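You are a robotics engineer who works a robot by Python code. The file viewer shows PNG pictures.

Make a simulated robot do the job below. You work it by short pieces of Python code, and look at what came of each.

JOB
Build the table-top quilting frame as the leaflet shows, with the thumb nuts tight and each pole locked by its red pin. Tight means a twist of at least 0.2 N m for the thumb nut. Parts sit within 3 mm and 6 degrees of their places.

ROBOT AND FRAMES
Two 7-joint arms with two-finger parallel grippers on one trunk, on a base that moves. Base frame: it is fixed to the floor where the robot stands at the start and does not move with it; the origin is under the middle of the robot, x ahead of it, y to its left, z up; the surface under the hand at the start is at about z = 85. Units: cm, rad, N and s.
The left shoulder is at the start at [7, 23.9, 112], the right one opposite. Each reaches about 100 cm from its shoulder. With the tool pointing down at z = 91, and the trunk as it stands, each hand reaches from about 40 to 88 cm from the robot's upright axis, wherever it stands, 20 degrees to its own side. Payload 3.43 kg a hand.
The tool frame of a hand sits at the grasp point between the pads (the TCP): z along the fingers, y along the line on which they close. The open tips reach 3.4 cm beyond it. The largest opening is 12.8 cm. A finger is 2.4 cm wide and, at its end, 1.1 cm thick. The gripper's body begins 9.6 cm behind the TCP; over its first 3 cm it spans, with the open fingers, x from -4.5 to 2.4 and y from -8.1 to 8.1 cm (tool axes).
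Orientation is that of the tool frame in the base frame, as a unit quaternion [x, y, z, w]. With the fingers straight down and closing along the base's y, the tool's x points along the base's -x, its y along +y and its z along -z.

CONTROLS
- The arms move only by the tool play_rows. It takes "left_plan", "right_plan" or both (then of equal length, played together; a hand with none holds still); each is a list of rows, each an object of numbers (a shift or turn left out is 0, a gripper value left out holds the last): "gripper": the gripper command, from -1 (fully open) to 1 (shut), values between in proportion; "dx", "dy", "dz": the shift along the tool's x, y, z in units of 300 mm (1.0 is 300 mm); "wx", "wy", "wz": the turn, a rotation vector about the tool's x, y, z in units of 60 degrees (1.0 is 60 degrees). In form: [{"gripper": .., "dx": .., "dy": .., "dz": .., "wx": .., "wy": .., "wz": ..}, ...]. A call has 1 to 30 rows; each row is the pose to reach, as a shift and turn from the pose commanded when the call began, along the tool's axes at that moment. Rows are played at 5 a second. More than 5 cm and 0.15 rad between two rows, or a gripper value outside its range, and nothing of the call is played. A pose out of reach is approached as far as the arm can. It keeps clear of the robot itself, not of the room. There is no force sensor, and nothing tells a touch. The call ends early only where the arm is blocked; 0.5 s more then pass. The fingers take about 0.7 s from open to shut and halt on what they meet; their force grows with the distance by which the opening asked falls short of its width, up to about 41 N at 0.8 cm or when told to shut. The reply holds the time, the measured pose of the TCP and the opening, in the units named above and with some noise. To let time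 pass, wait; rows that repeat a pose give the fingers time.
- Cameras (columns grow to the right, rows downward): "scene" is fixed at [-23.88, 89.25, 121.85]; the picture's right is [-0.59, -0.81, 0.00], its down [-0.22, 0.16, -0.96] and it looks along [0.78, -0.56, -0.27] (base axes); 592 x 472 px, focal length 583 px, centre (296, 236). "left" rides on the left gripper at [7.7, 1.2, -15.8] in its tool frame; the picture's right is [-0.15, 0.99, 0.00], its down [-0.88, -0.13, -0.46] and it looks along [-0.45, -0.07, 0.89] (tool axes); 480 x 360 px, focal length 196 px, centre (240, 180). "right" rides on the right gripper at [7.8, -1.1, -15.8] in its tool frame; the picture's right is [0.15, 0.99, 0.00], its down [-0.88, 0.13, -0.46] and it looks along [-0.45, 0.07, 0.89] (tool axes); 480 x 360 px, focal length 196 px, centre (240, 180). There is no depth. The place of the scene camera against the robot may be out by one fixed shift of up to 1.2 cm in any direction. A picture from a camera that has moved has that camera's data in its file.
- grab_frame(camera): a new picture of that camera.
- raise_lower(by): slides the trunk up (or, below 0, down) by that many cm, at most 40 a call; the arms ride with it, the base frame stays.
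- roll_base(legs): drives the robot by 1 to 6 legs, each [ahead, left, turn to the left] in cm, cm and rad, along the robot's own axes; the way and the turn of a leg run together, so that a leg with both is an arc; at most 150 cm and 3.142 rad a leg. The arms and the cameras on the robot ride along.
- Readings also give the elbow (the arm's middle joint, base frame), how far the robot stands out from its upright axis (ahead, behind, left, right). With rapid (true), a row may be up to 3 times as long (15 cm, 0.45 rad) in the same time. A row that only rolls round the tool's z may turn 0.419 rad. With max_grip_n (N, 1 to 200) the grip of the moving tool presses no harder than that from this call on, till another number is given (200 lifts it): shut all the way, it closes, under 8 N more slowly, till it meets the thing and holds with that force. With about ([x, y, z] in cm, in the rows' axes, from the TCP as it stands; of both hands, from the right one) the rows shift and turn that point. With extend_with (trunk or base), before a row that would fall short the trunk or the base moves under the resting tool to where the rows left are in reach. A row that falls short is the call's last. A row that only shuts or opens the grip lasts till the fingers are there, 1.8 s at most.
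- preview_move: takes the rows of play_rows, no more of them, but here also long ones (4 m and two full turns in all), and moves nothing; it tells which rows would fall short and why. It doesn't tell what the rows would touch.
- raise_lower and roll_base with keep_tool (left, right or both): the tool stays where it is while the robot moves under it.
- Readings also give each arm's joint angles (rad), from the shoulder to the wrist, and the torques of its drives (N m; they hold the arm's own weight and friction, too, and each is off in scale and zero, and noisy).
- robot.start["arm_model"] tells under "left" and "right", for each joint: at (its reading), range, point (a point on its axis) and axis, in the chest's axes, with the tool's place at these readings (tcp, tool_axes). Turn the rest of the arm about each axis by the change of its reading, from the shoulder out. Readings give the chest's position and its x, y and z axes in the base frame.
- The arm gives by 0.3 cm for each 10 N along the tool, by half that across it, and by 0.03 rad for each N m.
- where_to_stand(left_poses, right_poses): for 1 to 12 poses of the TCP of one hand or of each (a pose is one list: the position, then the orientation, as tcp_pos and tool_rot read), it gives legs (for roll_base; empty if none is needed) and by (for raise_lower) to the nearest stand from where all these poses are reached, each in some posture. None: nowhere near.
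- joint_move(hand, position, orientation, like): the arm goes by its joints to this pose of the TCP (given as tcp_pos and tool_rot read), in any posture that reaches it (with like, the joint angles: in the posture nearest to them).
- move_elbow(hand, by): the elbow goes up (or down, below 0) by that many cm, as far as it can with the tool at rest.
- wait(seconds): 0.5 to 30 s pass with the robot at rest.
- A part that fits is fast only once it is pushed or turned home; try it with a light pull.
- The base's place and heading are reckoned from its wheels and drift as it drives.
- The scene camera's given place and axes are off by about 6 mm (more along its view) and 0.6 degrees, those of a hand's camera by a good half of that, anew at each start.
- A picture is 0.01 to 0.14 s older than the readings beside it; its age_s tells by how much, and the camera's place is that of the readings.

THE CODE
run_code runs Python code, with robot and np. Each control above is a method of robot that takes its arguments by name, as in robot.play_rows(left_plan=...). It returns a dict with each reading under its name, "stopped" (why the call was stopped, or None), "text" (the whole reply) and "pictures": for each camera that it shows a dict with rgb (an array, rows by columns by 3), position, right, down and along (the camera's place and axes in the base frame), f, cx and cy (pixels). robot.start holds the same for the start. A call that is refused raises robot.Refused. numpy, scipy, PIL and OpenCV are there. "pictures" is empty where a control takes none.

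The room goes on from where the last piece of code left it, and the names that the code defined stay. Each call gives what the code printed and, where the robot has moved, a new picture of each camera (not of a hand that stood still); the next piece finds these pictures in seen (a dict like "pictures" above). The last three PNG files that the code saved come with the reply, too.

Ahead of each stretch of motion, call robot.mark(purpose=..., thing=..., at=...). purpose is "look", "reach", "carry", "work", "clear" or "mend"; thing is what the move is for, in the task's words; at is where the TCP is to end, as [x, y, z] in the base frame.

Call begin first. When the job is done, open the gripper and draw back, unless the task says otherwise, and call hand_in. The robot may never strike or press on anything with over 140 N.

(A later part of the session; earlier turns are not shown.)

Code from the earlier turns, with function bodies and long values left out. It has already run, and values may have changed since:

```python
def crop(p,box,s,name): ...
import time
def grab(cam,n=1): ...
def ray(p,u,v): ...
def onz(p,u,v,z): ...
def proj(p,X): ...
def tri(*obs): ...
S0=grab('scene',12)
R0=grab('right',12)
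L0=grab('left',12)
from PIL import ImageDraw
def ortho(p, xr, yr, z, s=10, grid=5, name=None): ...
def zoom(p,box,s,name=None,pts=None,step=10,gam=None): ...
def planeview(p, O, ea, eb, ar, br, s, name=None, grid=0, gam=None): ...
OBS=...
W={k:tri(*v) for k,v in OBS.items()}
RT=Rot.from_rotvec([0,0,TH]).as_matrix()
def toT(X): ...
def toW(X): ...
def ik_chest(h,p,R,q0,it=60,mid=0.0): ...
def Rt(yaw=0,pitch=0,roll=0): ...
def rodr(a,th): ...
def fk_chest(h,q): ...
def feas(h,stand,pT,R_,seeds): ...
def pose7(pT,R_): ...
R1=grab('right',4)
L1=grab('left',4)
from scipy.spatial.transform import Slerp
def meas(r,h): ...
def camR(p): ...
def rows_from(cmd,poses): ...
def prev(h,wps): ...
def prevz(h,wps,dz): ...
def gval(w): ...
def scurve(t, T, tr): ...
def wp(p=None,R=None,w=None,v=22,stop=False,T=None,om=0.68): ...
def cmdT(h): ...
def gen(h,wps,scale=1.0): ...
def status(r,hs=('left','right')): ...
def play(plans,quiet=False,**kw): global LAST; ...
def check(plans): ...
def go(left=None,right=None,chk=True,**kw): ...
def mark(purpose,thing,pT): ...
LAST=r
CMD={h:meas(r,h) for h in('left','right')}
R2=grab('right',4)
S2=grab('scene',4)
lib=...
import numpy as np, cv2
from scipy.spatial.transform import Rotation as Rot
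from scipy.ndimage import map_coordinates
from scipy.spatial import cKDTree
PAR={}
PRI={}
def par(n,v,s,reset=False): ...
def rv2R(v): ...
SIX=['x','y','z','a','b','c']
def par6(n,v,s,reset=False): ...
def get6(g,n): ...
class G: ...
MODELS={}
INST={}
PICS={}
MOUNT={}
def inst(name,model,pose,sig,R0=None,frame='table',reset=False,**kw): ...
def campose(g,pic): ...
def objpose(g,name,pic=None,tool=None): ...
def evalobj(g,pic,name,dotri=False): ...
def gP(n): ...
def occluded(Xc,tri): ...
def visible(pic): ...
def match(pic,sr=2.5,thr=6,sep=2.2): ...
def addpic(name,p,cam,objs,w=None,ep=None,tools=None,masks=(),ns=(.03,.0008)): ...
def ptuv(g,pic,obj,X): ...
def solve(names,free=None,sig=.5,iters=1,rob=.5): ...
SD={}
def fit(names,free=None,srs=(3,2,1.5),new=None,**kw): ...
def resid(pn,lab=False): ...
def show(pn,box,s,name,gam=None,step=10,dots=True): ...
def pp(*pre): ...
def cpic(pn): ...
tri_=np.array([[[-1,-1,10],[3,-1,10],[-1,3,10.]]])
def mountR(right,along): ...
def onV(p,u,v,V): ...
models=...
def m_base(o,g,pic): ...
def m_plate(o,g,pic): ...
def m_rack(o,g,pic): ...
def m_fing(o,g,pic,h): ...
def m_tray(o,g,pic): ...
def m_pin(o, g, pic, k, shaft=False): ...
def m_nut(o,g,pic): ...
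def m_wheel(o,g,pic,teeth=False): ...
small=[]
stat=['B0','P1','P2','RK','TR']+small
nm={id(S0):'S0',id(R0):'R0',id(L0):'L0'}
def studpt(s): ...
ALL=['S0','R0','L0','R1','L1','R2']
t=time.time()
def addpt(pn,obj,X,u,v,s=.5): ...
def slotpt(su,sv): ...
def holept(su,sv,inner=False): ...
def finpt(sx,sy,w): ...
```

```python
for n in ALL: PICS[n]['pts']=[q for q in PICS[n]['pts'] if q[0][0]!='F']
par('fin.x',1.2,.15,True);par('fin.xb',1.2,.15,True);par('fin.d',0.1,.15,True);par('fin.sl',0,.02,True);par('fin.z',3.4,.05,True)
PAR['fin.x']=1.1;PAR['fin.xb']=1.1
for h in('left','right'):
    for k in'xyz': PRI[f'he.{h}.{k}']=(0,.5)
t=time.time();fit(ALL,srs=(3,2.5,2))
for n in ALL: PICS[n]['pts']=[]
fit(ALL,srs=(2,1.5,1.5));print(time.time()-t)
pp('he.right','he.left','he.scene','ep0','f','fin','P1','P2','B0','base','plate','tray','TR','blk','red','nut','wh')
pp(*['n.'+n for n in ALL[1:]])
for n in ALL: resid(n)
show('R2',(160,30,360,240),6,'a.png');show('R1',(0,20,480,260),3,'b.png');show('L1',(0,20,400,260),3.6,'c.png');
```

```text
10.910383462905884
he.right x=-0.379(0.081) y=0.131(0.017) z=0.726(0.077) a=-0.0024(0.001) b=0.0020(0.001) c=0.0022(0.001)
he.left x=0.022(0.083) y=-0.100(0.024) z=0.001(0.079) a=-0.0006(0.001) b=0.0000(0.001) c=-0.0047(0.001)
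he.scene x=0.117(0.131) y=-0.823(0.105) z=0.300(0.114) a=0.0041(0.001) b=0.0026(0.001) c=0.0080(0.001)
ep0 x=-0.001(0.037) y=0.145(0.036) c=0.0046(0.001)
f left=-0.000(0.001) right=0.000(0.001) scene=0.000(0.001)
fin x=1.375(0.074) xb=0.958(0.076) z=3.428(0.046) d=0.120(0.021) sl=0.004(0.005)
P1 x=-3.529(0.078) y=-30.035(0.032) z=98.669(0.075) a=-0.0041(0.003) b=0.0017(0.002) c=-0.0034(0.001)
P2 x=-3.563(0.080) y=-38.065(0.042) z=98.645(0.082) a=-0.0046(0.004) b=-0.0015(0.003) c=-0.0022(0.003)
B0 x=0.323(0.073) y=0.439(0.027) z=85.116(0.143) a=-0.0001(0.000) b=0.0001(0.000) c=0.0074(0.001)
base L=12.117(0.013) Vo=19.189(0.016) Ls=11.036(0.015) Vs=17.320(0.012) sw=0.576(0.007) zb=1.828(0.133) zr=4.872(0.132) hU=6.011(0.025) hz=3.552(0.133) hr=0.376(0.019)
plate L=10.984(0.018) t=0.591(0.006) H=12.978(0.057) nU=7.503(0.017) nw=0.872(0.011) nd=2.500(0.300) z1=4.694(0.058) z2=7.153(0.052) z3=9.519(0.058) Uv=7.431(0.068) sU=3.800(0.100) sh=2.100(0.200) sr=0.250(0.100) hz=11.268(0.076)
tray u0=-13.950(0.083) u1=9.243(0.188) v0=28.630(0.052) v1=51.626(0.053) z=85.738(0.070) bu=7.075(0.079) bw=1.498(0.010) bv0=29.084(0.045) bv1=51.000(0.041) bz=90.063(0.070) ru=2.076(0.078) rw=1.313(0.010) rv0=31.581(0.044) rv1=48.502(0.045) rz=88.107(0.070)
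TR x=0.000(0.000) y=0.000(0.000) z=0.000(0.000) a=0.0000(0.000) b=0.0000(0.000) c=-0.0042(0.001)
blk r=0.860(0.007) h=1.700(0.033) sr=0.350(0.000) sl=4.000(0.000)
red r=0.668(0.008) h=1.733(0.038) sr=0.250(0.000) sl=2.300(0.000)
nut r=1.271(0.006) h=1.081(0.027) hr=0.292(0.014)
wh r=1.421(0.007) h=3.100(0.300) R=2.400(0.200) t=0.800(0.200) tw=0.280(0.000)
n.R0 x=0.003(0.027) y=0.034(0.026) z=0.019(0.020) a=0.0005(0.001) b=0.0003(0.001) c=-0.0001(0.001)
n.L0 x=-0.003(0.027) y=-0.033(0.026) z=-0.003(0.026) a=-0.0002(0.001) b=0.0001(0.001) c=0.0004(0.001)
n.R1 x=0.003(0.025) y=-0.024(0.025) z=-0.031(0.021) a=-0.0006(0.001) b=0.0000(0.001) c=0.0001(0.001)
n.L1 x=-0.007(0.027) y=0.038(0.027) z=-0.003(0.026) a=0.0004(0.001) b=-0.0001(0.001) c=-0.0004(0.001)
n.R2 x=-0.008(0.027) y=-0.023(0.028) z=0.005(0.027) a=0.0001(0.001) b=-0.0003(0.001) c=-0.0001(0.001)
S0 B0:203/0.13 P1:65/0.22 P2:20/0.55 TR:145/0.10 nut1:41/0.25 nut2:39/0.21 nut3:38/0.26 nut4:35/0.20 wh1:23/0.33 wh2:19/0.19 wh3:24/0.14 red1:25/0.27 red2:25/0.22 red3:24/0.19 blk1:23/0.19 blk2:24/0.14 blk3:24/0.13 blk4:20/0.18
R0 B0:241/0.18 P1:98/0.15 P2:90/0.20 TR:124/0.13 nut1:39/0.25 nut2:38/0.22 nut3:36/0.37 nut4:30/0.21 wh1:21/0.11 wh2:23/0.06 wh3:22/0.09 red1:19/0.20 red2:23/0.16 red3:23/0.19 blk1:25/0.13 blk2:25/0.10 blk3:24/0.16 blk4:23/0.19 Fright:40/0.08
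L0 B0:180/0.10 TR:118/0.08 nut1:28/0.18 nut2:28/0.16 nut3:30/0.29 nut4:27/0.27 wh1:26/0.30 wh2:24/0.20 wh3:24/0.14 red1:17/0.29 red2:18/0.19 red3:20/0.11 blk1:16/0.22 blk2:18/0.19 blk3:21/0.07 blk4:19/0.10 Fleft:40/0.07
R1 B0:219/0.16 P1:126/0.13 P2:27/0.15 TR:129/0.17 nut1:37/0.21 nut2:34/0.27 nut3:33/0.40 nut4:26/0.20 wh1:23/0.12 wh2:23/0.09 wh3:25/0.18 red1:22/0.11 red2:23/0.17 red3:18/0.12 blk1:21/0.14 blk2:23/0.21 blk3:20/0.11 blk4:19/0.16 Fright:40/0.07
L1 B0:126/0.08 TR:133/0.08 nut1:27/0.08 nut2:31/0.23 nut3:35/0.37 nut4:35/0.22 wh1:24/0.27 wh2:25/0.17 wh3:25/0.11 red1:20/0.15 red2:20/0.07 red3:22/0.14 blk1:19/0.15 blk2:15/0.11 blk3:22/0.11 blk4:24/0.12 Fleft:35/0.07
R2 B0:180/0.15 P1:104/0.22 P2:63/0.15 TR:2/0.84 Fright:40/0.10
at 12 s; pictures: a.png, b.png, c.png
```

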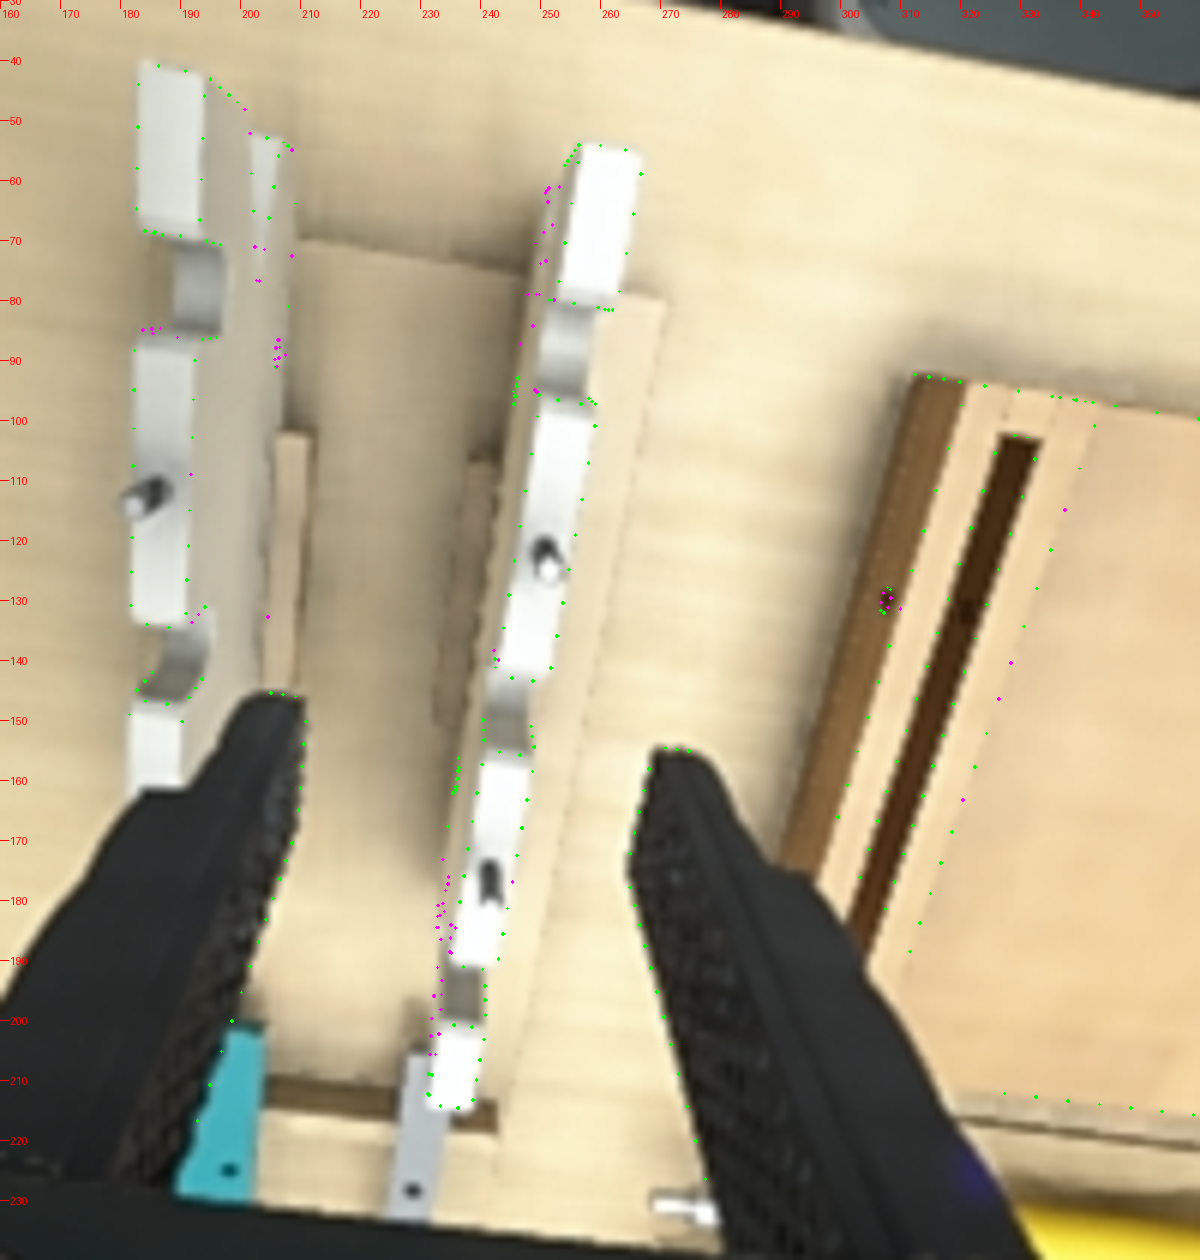

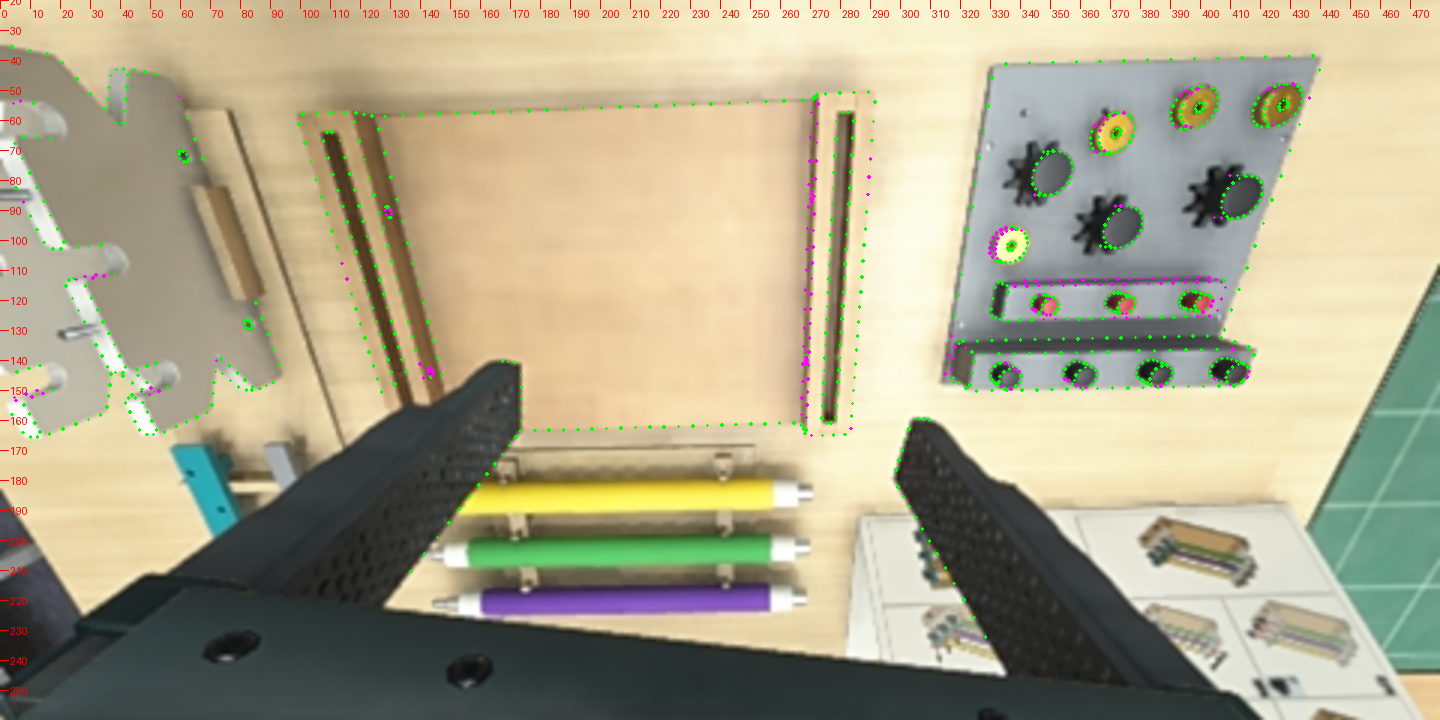

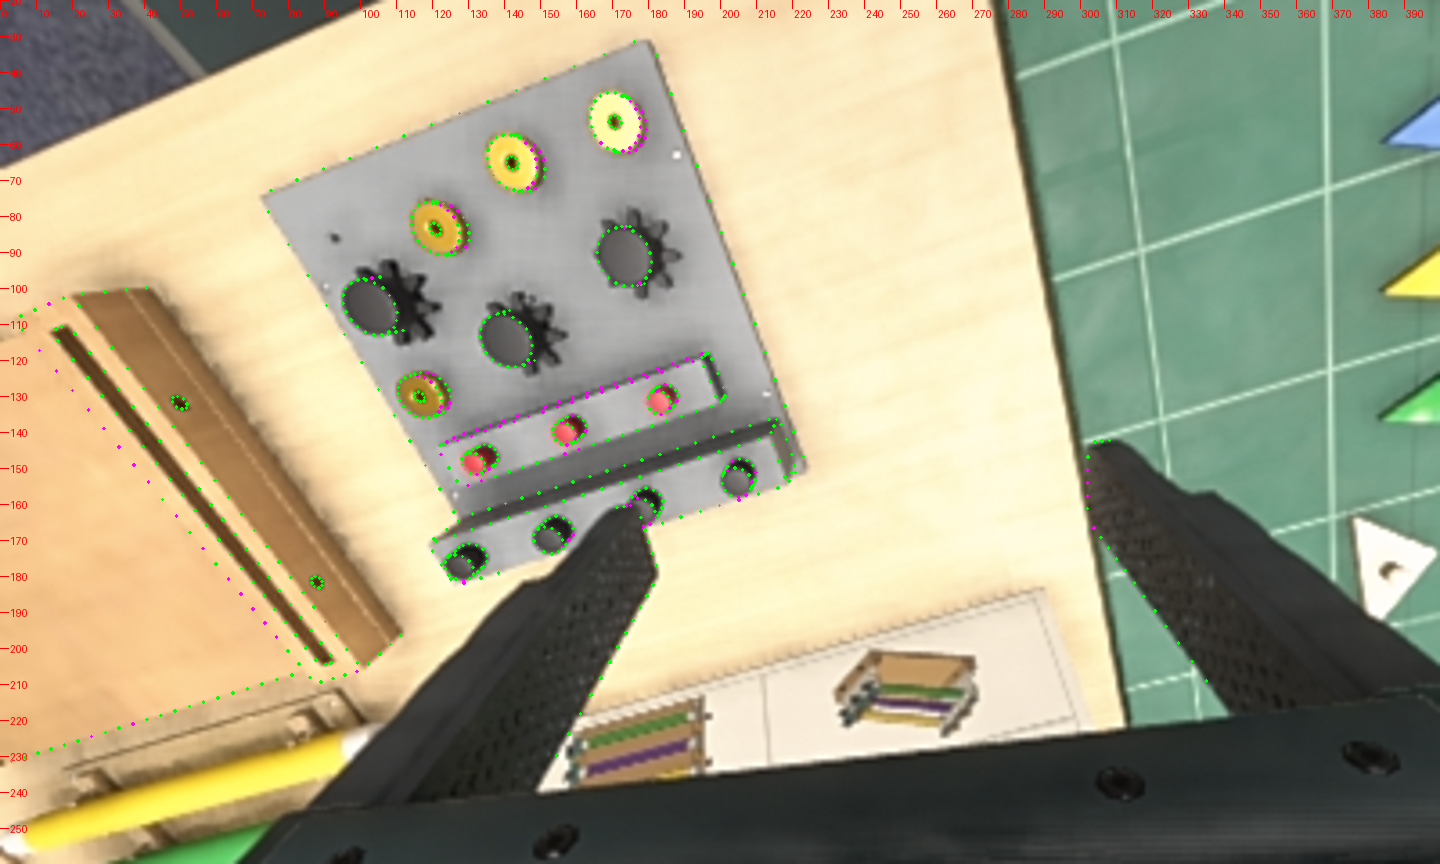

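```python
par('fin.x',1.2,.03,True);par('fin.xb',1.15,.08,True)
fit(ALL,srs=(1.5,),iters=2)
pp('he.right','he.left','fin','P1','P2','B0','base')
def rawtool(p,h):
    R_=RT.T@camR(p)@MOUNT[h][1].T; return toT(p['position'])-R_@MOUNT[h][0],R_
def camerr(h,p=None,pr=True):
    p=p or grab(h); tp,tR=rawtool(p,h); cp,cR=cmdT(h); e=tp-cp; er=Rot.from_matrix(tR@cR.T).as_rotvec()
    if pr: print(h,'tool',tp,'err',e,'rot mrad',np.round(er*1000,1))
    return e,er
e,er=camerr('right',R2)
pP,RP=objpose(gP,'P1')
g=pP+[0,0,-4.5]; Rg=rv2R([0,0,PAR['P1.c']]-er)@Rt()
mark('reach','side plate',g)
go(right=[wp(g-e+[0,0,8],Rg,w=4.5,v=15),wp(g-e,Rg,w=3.5,v=12)])
R3=grab('right',3); camerr('right',R3)
addpic('R3',R3,'right',stat+['Fright'],w=LAST['right_width']); ALL.append('R3')
fit(ALL,new=['R3'],srs=(3,1.5));resid('R3');pp('n.R3','P1','he.right')
show('R3',(100,0,480,260),3.6,'a.png');
```

```text
he.right x=-0.483(0.058) y=0.122(0.018) z=0.728(0.078) a=-0.0026(0.001) b=0.0023(0.001) c=0.0023(0.001)
he.left x=-0.079(0.058) y=-0.104(0.027) z=-0.010(0.080) a=-0.0008(0.001) b=0.0002(0.001) c=-0.0045(0.001)
fin x=1.213(0.028) xb=1.060(0.047) z=3.431(0.046) d=0.120(0.021) sl=0.004(0.007)
P1 x=-3.441(0.060) y=-30.040(0.032) z=98.668(0.076) a=-0.0039(0.003) b=0.0019(0.002) c=-0.0034(0.002)
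P2 x=-3.474(0.063) y=-38.071(0.041) z=98.638(0.083) a=-0.0043(0.004) b=-0.0010(0.003) c=-0.0023(0.003)
B0 x=0.407(0.054) y=0.430(0.027) z=85.119(0.143) a=-0.0000(0.000) b=0.0001(0.000) c=0.0074(0.001)
base L=12.114(0.013) Vo=19.186(0.016) Ls=11.034(0.015) Vs=17.317(0.012) sw=0.576(0.007) zb=1.828(0.133) zr=4.873(0.132) hU=6.010(0.025) hz=3.552(0.133) hr=0.376(0.019)
right tool [ -4.17 -31.11 108.96] err [-0.17 -0.11 -0.04] rot mrad [0.8 0.1 1.1]
t 14.5 rows 8
right: at [ -3.51 -29.93  94.27] err [-0.24 -0.    0.06] rot [-0.  6. -2.] w 3.57 elbow [-29. -51. 124.]
    q [1.405, 1.772, -1.597, 2.285, -1.67, 1.408, -2.334] tq [4.19, 5.1, 12.34, 2.87, -0.21, -0.07, 0.29]
right tool [ -3.51 -29.91  94.28] err [-0.24  0.02  0.07] rot mrad [-0.5  3.6 -1.6]
R3 B0:79/0.15 P1:69/0.17 P2:60/0.25 Fright:37/0.34
n.R3 x=-0.013(0.023) y=-0.042(0.022) z=0.018(0.022) a=0.0001(0.001) b=-0.0001(0.001) c=0.0005(0.001)
P1 x=-3.371(0.048) y=-29.999(0.023) z=98.618(0.069) a=-0.0028(0.002) b=0.0018(0.002) c=-0.0032(0.001)
he.right x=-0.530(0.048) y=0.114(0.015) z=0.787(0.070) a=-0.0031(0.001) b=0.0021(0.001) c=0.0017(0.001)
at 15 s; pictures: scene, right, a.png
```

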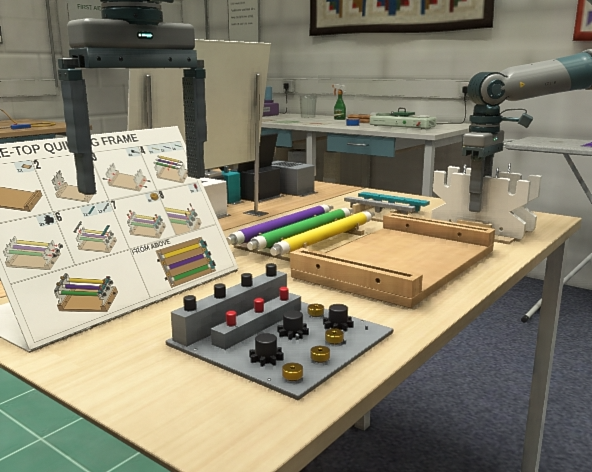

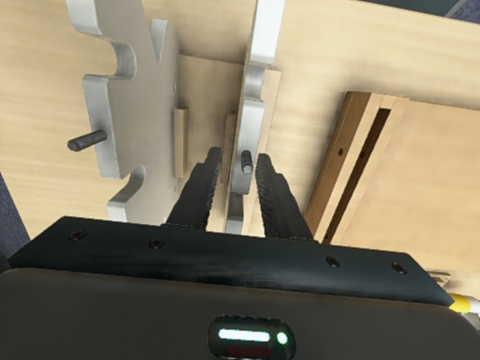

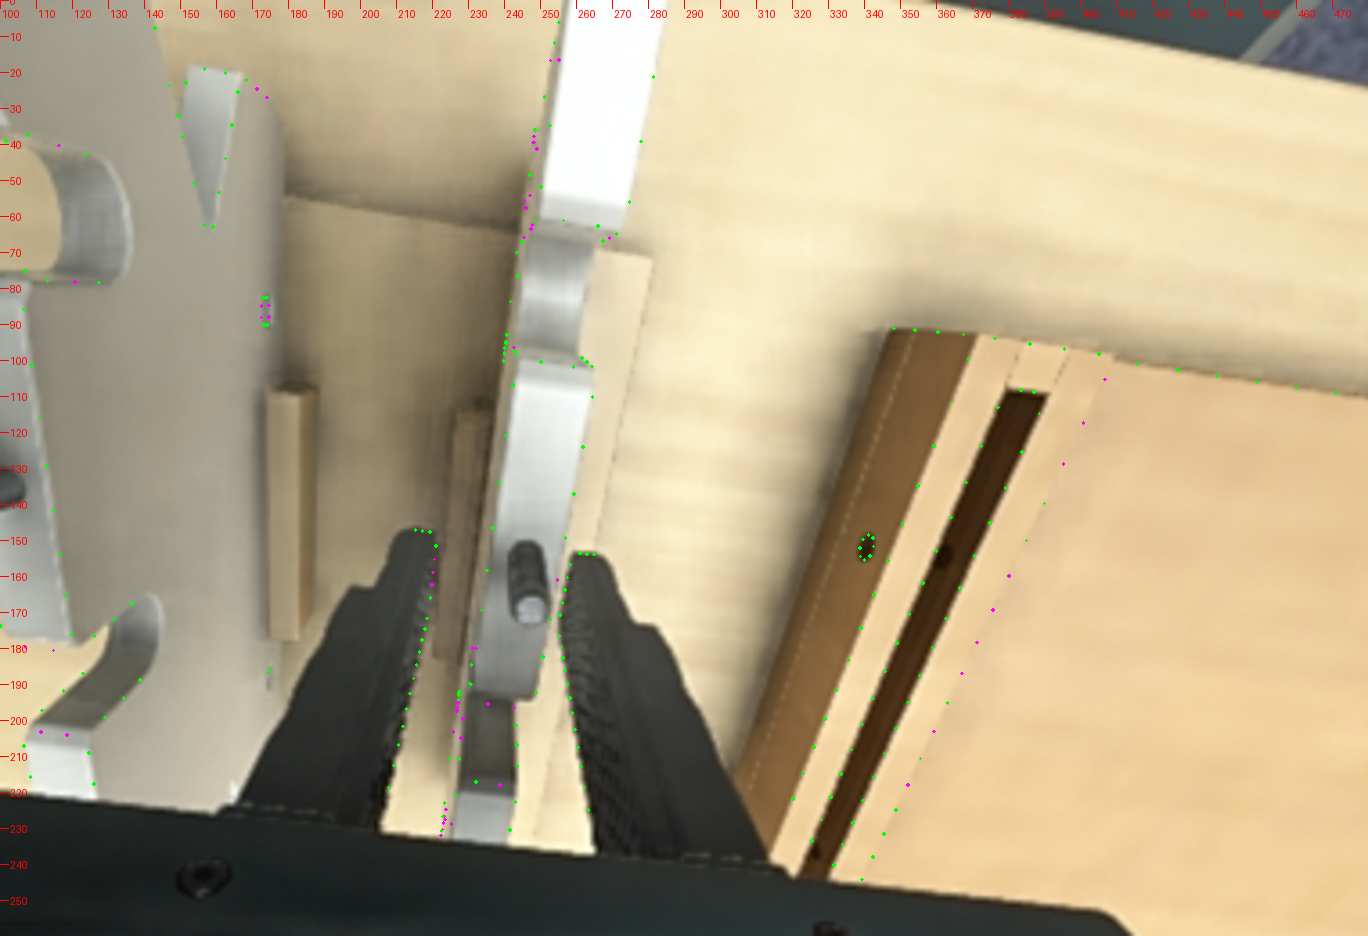

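```python
def grip(h,w=0,**kw):
    p,R_=cmdT(h); return play({h:[(p,R_,w)]},**kw)
grip('right',0,max_grip_n=200)
R4=grab('right',3); e,er=camerr('right',R4)
def attach(name,src,pn,h,sig,model=None,**kw):
    tp,tR=campose(gP,PICS[pn])[2]; p,R_=objpose(gP,src,PICS[pn],(tp,tR))
    inst(name,model or INST[src]['model'],[*(tR.T@(p-tp)),0,0,0],sig,R0=tR.T@R_,frame=h,reset=True,**{**INST[src]['kw'],**kw})
pic=addpic('R4',R4,'right',['B0','P2','RK','P1h','Fright'],w=LAST['right_width']); pic['hold']=True
attach('P1h','P1','R4','right',[.05,.05,.1,.005,.005,.005]); 
print(get6(gP,'P1h'),Rot.from_matrix(INST['P1h']['R0']@Rt().T).as_rotvec()*1000)
# the pads centre and square the plate
PAR['P1h.y']=0;PRI['P1h.y']=(0,.05)
ALL.append('R4'); fit(ALL,new=['R4'],srs=(3,1.5));resid('R4');pp('P1h','n.R4')
def tool_for(name,p,R_):
    v=get6(gP,name); Ro=rv2R(v[3:])@INST[name]['R0']; tR=R_@Ro.T; return np.array(p)-tR@v[:3],tR
def basept(B,X):
    p,R_=objpose(gP,B); return p+R_@np.array(X,float)
pb,Rb=objpose(gP,'B0')
tp,tR=tool_for('P1h',basept('B0',[0,PAR['base.Vs'],PAR['base.zr']+13+.7]),Rb); print(tp)
c=cmdT('right')[0]
mark('carry','side plate',tp-[0,0,3.7])
go(right=[wp(c+[0,0,7.5],v=12),wp(tp-e+[0,0,1.8],rv2R(-er)@tR,v=20),wp(tp-e,v=6)])
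R5=grab('right',3);L5=grab('left',3);S5=grab('scene',3);camerr('right',R5)
```

```text
t 15.5 rows 1
right: at [ -3.48 -29.89  94.26] err [-0.2   0.04  0.05] rot [-3.  3. -2.] w 1.18 elbow [-29. -52. 124.]
    q [1.403, 1.772, -1.597, 2.286, -1.674, 1.408, -2.332] tq [4.09, 4.14, 13.19, 2.21, -0.2, -0.27, 0.08]
right tool [ -3.44 -29.95  94.37] err [-0.16 -0.02  0.16] rot mrad [-1.2  3.   1.3]
[-0.06 -0.06 -4.25  0.    0.    0.  ] [ 0.69 -1.09  0.02]
R4 B0:91/0.10 P2:75/0.21 P1h:64/0.20
P1h x=-0.085(0.034) y=0.020(0.016) z=-4.232(0.079) a=0.0066(0.002) b=-0.0013(0.005) c=-0.0021(0.002)
n.R4 x=-0.025(0.019) y=0.021(0.018) z=-0.052(0.019) a=-0.0001(0.001) b=-0.0003(0.001) c=-0.0005(0.001)
[ 0.22 17.76 99.45]
t 20.6 rows 19
right: at [ 0.25 17.53 99.47] err [-0.14 -0.25  0.18] rot [ 0.  3. -3.] w 1.18 elbow [  6. -16. 122.]
    q [1.539, 0.518, -1.522, 2.105, -1.583, 1.604, -1.276] tq [18.62, 1.67, 15.35, 2.02, -0.05, -0.02, 0.17]
right tool [ 0.27 17.71 99.41] err [-0.11 -0.07  0.11] rot mrad [ 1.4  2.6 -2.6]
at 21 s; pictures: scene, right
```

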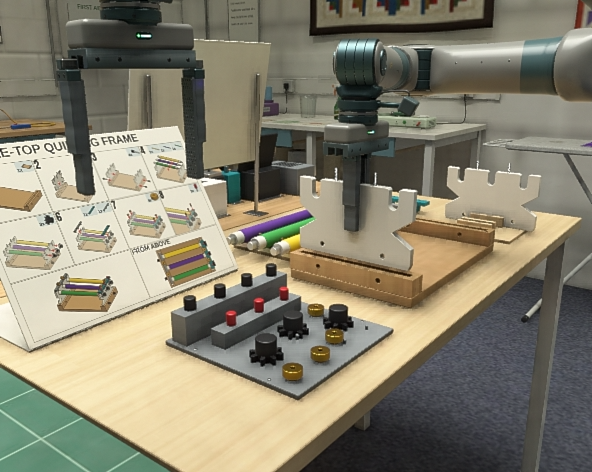

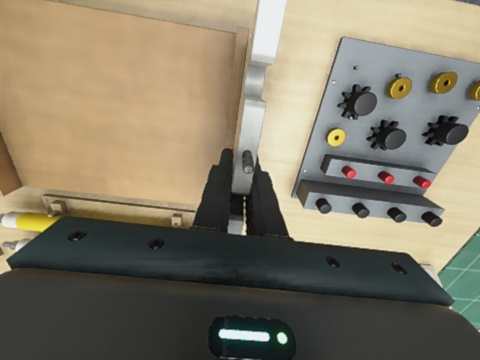

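```python
NS=(.05,.0015)
for k in PRI:
    if k.startswith('n.'): PRI[k]=(0,NS[0] if k[-1] in'xyz' else NS[1])
stat2=['B0','P2','RK','TR']+small
addpic('R5',R5,'right',stat2+['P1h','Fright'],w=1.18,ns=NS)['hold']=True
addpic('L5',L5,'left',stat2+['P1h','Fright','Fleft'],w=12.8,tools={'right':'R5'},ns=NS)
addpic('S5',S5,'scene',stat2+['P1h','Fright','Fleft'],tools={'right':'R5','left':'L5'})
new=['R5','L5','S5'];ALL+=new
fit(ALL,new=new,srs=(3,2,1.5))
for n in new: resid(n)
pp('P1h','he.right','he.left','B0','base','plate',*['n.'+n for n in ALL if n[0]!='S'])
def relpose(obj,pn,ref):
    pic=PICS[pn];tool=campose(gP,pic)[2];p,R_=objpose(gP,obj,pic,tool);q,Q=objpose(gP,ref,pic,tool);return Q.T@(p-q),Q.T@R_
p,R_=relpose('P1h','R5','B0');print(p,Rot.from_matrix(R_).as_rotvec()*1000)
for s in(-1,1): print('bottom corner',p+R_@[s*11,0,-13]-[s*11,PAR['base.Vs'],PAR['base.zr']])
show('R5',(180,0,340,240),5,'a.png');show('L5',(0,80,140,230),8,'b.png');show('S5',(280,165,440,310),8,'c.png');
```

```text
R5 B0:62/0.21 TR:161/0.15 nut1:10/0.23 nut2:40/0.28 nut3:42/0.37 nut4:38/0.20 wh1:24/0.12 wh2:25/0.14 wh3:24/0.18 red1:24/0.08 red2:25/0.16 red3:23/0.13 blk1:22/0.10 blk2:24/0.08 blk3:25/0.09 blk4:25/0.13 P1h:66/0.19
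L5 B0:79/0.09 TR:135/0.08 nut1:27/0.18 nut2:31/0.18 nut3:35/0.48 nut4:35/0.32 wh1:23/0.25 wh2:22/0.15 wh3:24/0.12 red1:20/0.13 red2:20/0.11 red3:22/0.15 blk1:19/0.18 blk2:16/0.05 blk3:21/0.11 blk4:24/0.14 P1h:82/0.21 Fleft:36/0.07
S5 B0:172/0.15 P2:69/0.19 TR:143/0.09 nut1:42/0.31 nut2:40/0.19 nut3:37/0.34 nut4:36/0.18 wh1:24/0.28 wh2:21/0.19 wh3:24/0.17 red1:25/0.22 red2:25/0.23 red3:23/0.18 blk1:23/0.16 blk2:24/0.14 blk3:24/0.12 blk4:20/0.18 P1h:117/0.22
P1h x=-0.089(0.032) y=0.025(0.012) z=-4.329(0.056) a=0.0039(0.002) b=-0.0038(0.002) c=-0.0032(0.001)
he.right x=-0.511(0.037) y=0.123(0.017) z=0.778(0.059) a=-0.0027(0.001) b=0.0022(0.001) c=0.0021(0.001)
he.left x=-0.114(0.043) y=-0.104(0.026) z=0.069(0.066) a=-0.0004(0.001) b=0.0000(0.001) c=-0.0049(0.001)
B0 x=0.442(0.038) y=0.442(0.024) z=85.088(0.139) a=-0.0001(0.000) b=0.0001(0.000) c=0.0071(0.001)
base L=12.112(0.011) Vo=19.180(0.014) Ls=11.024(0.012) Vs=17.313(0.011) sw=0.583(0.005) zb=1.807(0.132) zr=4.869(0.132) hU=5.997(0.018) hz=3.549(0.132) hr=0.382(0.013)
plate L=10.967(0.013) t=0.579(0.003) H=12.949(0.026) nU=7.491(0.012) nw=0.879(0.006) nd=2.501(0.300) z1=4.744(0.039) z2=7.112(0.031) z3=9.497(0.036) Uv=7.469(0.040) sU=3.800(0.100) sh=2.100(0.200) sr=0.250(0.100) hz=11.297(0.042)
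n.R0 x=0.017(0.044) y=0.058(0.040) z=0.022(0.025) a=-0.0003(0.001) b=0.0009(0.001) c=-0.0000(0.001)
n.L0 x=-0.017(0.044) y=-0.053(0.040) z=-0.010(0.037) a=-0.0003(0.001) b=0.0004(0.001) c=0.0002(0.001)
n.R1 x=0.012(0.034) y=-0.007(0.032) z=-0.037(0.026) a=-0.0009(0.001) b=0.0003(0.001) c=-0.0000(0.001)
n.L1 x=-0.012(0.037) y=0.043(0.034) z=-0.002(0.038) a=0.0002(0.001) b=-0.0003(0.001) c=-0.0008(0.001)
n.R2 x=-0.001(0.031) y=-0.003(0.029) z=-0.025(0.034) a=0.0005(0.001) b=-0.0005(0.001) c=0.0002(0.001)
n.R3 x=-0.012(0.028) y=-0.064(0.027) z=0.033(0.027) a=0.0003(0.001) b=0.0002(0.001) c=0.0012(0.001)
n.R4 x=-0.045(0.029) y=0.012(0.028) z=-0.062(0.027) a=-0.0002(0.001) b=-0.0008(0.001) c=-0.0006(0.001)
n.R5 x=-0.000(0.027) y=-0.040(0.026) z=0.075(0.028) a=0.0003(0.001) b=0.0002(0.001) c=-0.0007(0.001)
n.L5 x=-0.014(0.037) y=0.035(0.034) z=-0.018(0.038) a=0.0004(0.001) b=0.0001(0.001) c=0.0008(0.001)
[ 0.05 17.21 18.72] [ 5.65 -2.87 -3.19]
bottom corner [0.08 0.   0.82]
bottom corner [ 0.08 -0.07  0.89]
at 21 s; pictures: a.png, b.png, c.png
```

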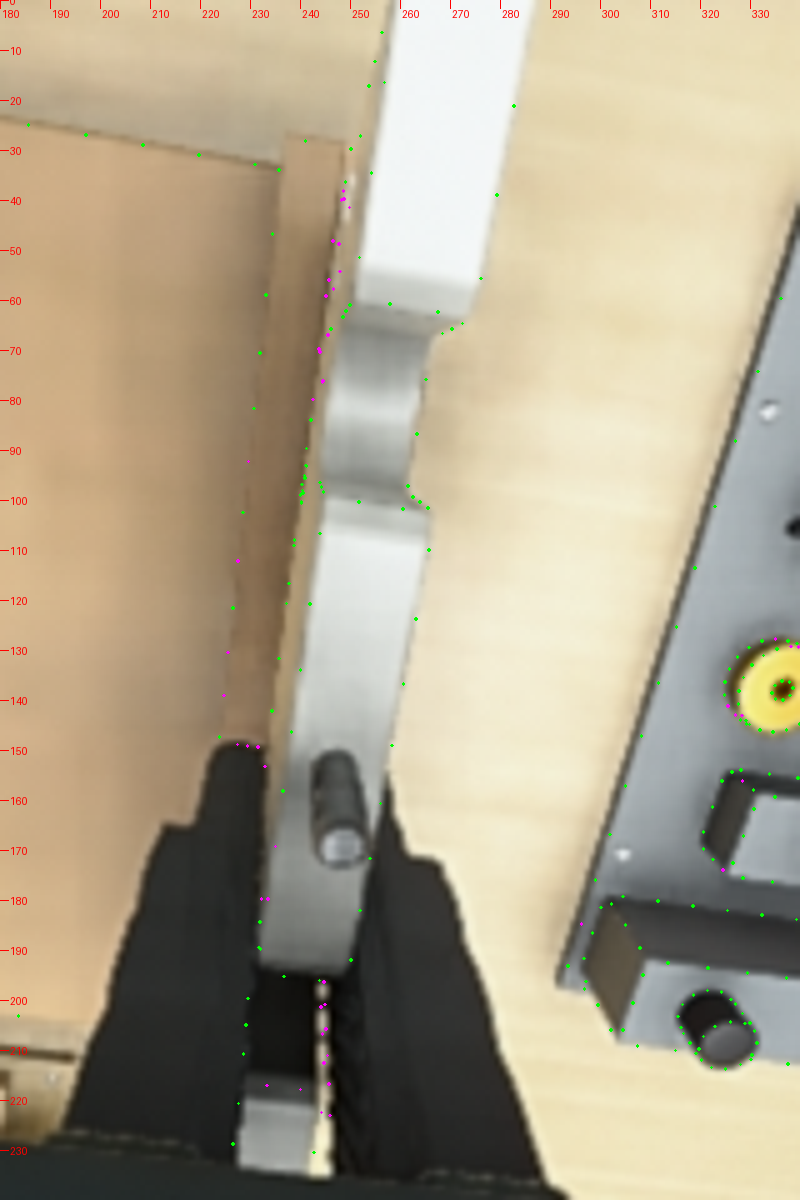

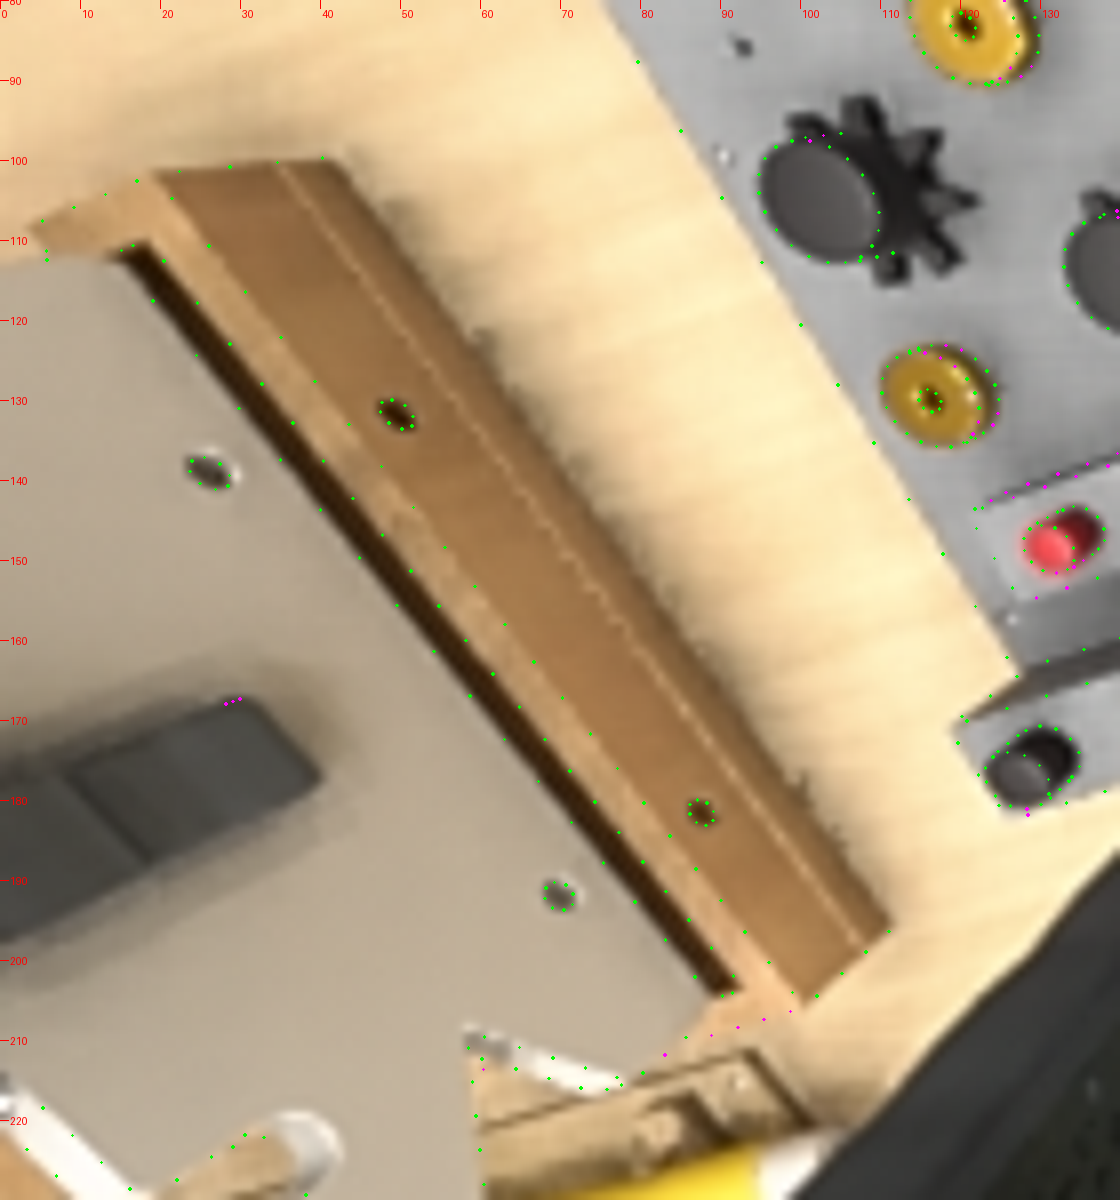

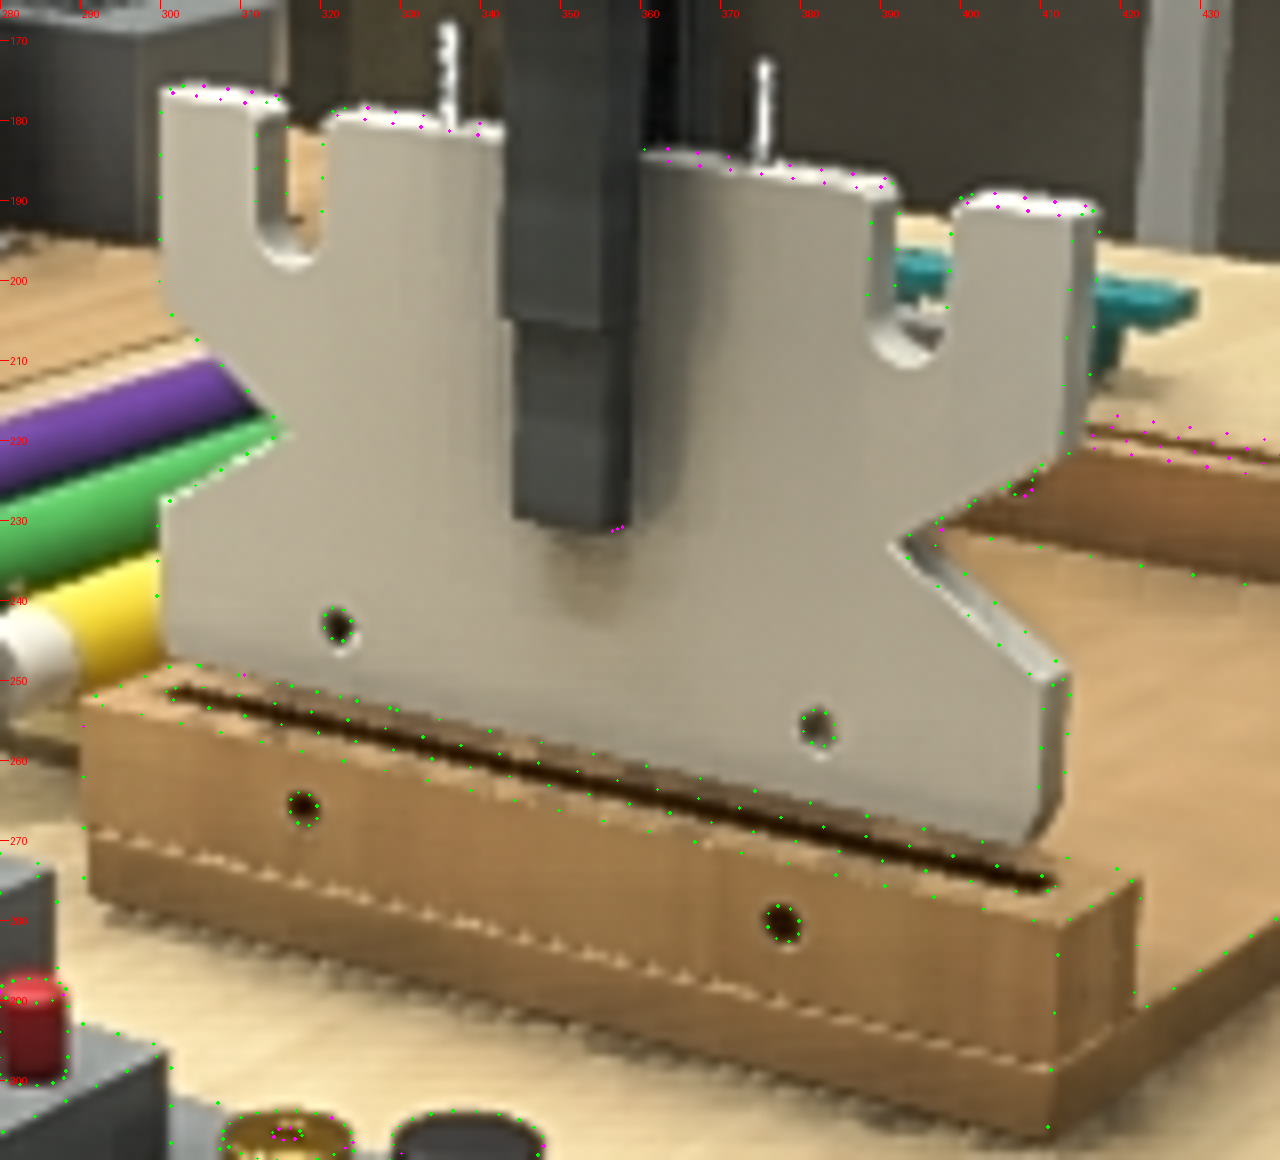

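```python
def cmd_for(h,obj,pn,ref,pd,Rd=np.eye(3),cmd=None,pivot=(0,0,0),rot=True):
    """commanded tool pose that takes obj's point pivot to pd (in ref's frame) and obj's axes to Rd"""
    pic=PICS[pn];tool=campose(gP,pic)[2];p,R_=objpose(gP,obj,pic,tool)
    q,Q=objpose(gP,ref,pic,tool) if ref else (np.zeros(3),np.eye(3))
    D=Q@Rd@R_.T if rot else np.eye(3); cp,cR=cmd or pic['cmd'][h]; pv=p+R_@np.array(pivot,float)
    tp=tool[0] if pic['cam']==h else campose(gP,PICS[pic['tools'][h]])[2][0]
    return cp+(q+Q@np.array(pd,float)+D@(tp-pv))-tp,D@cR
def stamp(*ns):
    for n in ns: PICS[n]['cmd']={h:cmdT(h) for h in CMD}
stamp('R5')
Vs,zr=PAR['base.Vs'],PAR['base.zr']
p1,R1_=cmd_for('right','P1h','R5','B0',[0,Vs,zr+.35],pivot=[0,0,-12.95])
p2,_=cmd_for('right','P1h','R5','B0',[0,Vs,zr-.6],pivot=[0,0,-12.95])
go(right=[wp(p1,R1_,v=2,T=.4),wp(p2,v=2)])
R6=grab('right',3);camerr('right',R6)
addpic('R6',R6,'right',stat2+['P1h','Fright'],w=1.18,ns=NS)['hold']=True;stamp('R6')
def quick(names,objs=(),srs=(4,2.5,1.5),extra=()):
    pre=tuple('n.'+n+'.' for n in names)+tuple(o+'.' for o in objs)+tuple(extra)
    fit(names,free=lambda k:k.startswith(pre),srs=srs)
    for n in names: resid(n)
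quick(['R6'])
p,R_=relpose('P1h','R6','B0');print(Rot.from_matrix(R_).as_rotvec()*1000)
for s in(-1,1): print('bottom corner',p+R_@[s*11,0,-12.95]-[s*11,Vs,zr])
```

```text
t 22.5 rows 7
right: at [ 0.08 17.72 97.89] err [-0.25 -0.14  0.1 ] rot [-5. -4.  2.] w 1.18 elbow [  6. -15. 121.]
    q [1.518, 0.506, -1.541, 2.1, -1.614, 1.599, -1.274] tq [18.89, 1.17, 14.82, 2.07, -0.38, -0.7, 0.27]
right tool [ 0.13 17.76 97.94] err [-0.19 -0.1   0.15] rot mrad [-6.5 -4.2  0.1]
R6 B0:57/0.19 TR:162/0.15 nut2:37/0.33 nut3:42/0.39 nut4:37/0.14 wh1:18/0.17 wh2:25/0.15 wh3:26/0.17 red1:25/0.13 red2:24/0.12 red3:23/0.14 blk1:22/0.12 blk2:25/0.12 blk3:24/0.11 blk4:25/0.14 P1h:68/0.22
[-6.31 -5.4   2.6 ]
bottom corner [-0.07 -0.02 -0.7 ]
bottom corner [-0.07  0.04 -0.58]
at 22 s; pictures: scene, right
```

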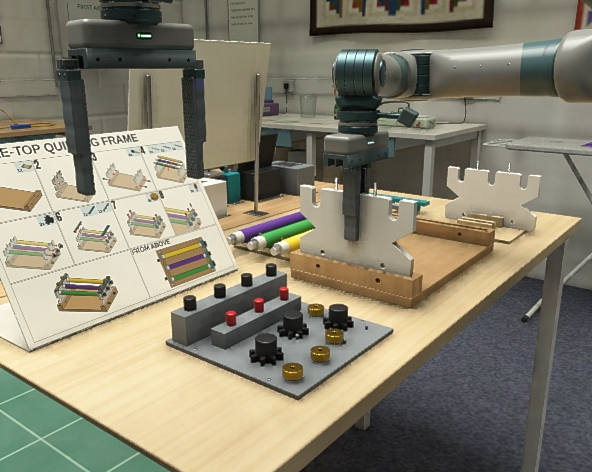

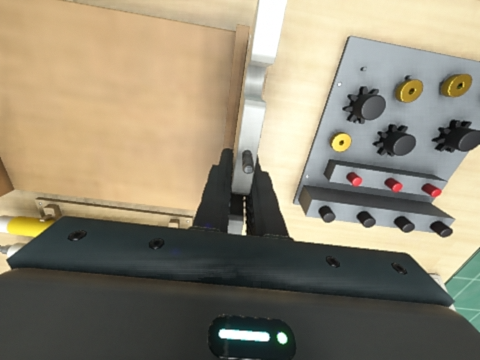

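```python
p2,R2_=cmd_for('right','P1h','R6','B0',[0,Vs,PAR['base.zb']-.15],pivot=[0,0,-12.95])
cR=cmdT('right')[1]; Rm=Slerp([0,1],Rot.from_matrix([cR,R2_]))(.5).as_matrix()
go(right=[wp(p2,Rm,v=3)])
R7=grab('right',3);camerr('right',R7);S7=grab('scene',3)
addpic('R7',R7,'right',stat2+['P1h','Fright'],w=1.18,ns=NS)['hold']=True;stamp('R7')
quick(['R7'])
p,R_=relpose('P1h','R7','B0');print(p,Rot.from_matrix(R_).as_rotvec()*1000)
for s in(-1,1): print('hole offset',p+R_@[s*6,0,-PAR['plate.hz']]-[s*6,Vs,PAR['base.hz']])
zoom(S7,(280,175,440,310),8,'c.png');
```

```text
t 23.8 rows 6
right: at [ 0.29 17.71 95.65] err [-0.15 -0.09  0.43] rot [ 1. -2.  2.] w 1.18 elbow [  7. -16. 120.]
    q [1.478, 0.513, -1.56, 2.093, -1.662, 1.574, -1.288] tq [16.93, 1.18, 12.35, 2.3, -0.14, -0.28, 0.24]
right tool [ 0.2  17.73 95.55] err [-0.24 -0.07  0.33] rot mrad [-2.4 -2.6  2.7]
R7 B0:47/0.11 TR:153/0.15 nut2:21/0.44 nut3:39/0.34 nut4:39/0.20 wh1:4/0.37 wh2:25/0.16 wh3:26/0.23 red1:24/0.13 red2:23/0.14 red3:24/0.15 blk1:22/0.11 blk2:25/0.13 blk3:24/0.11 blk4:25/0.12 P1h:55/0.21
[ 0.07 17.34 14.87] [ 0.28 -1.5   2.76]
hole offset [0.08 0.02 0.02]
hole offset [0.08 0.05 0.03]
at 24 s; pictures: scene, right, c.png
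```

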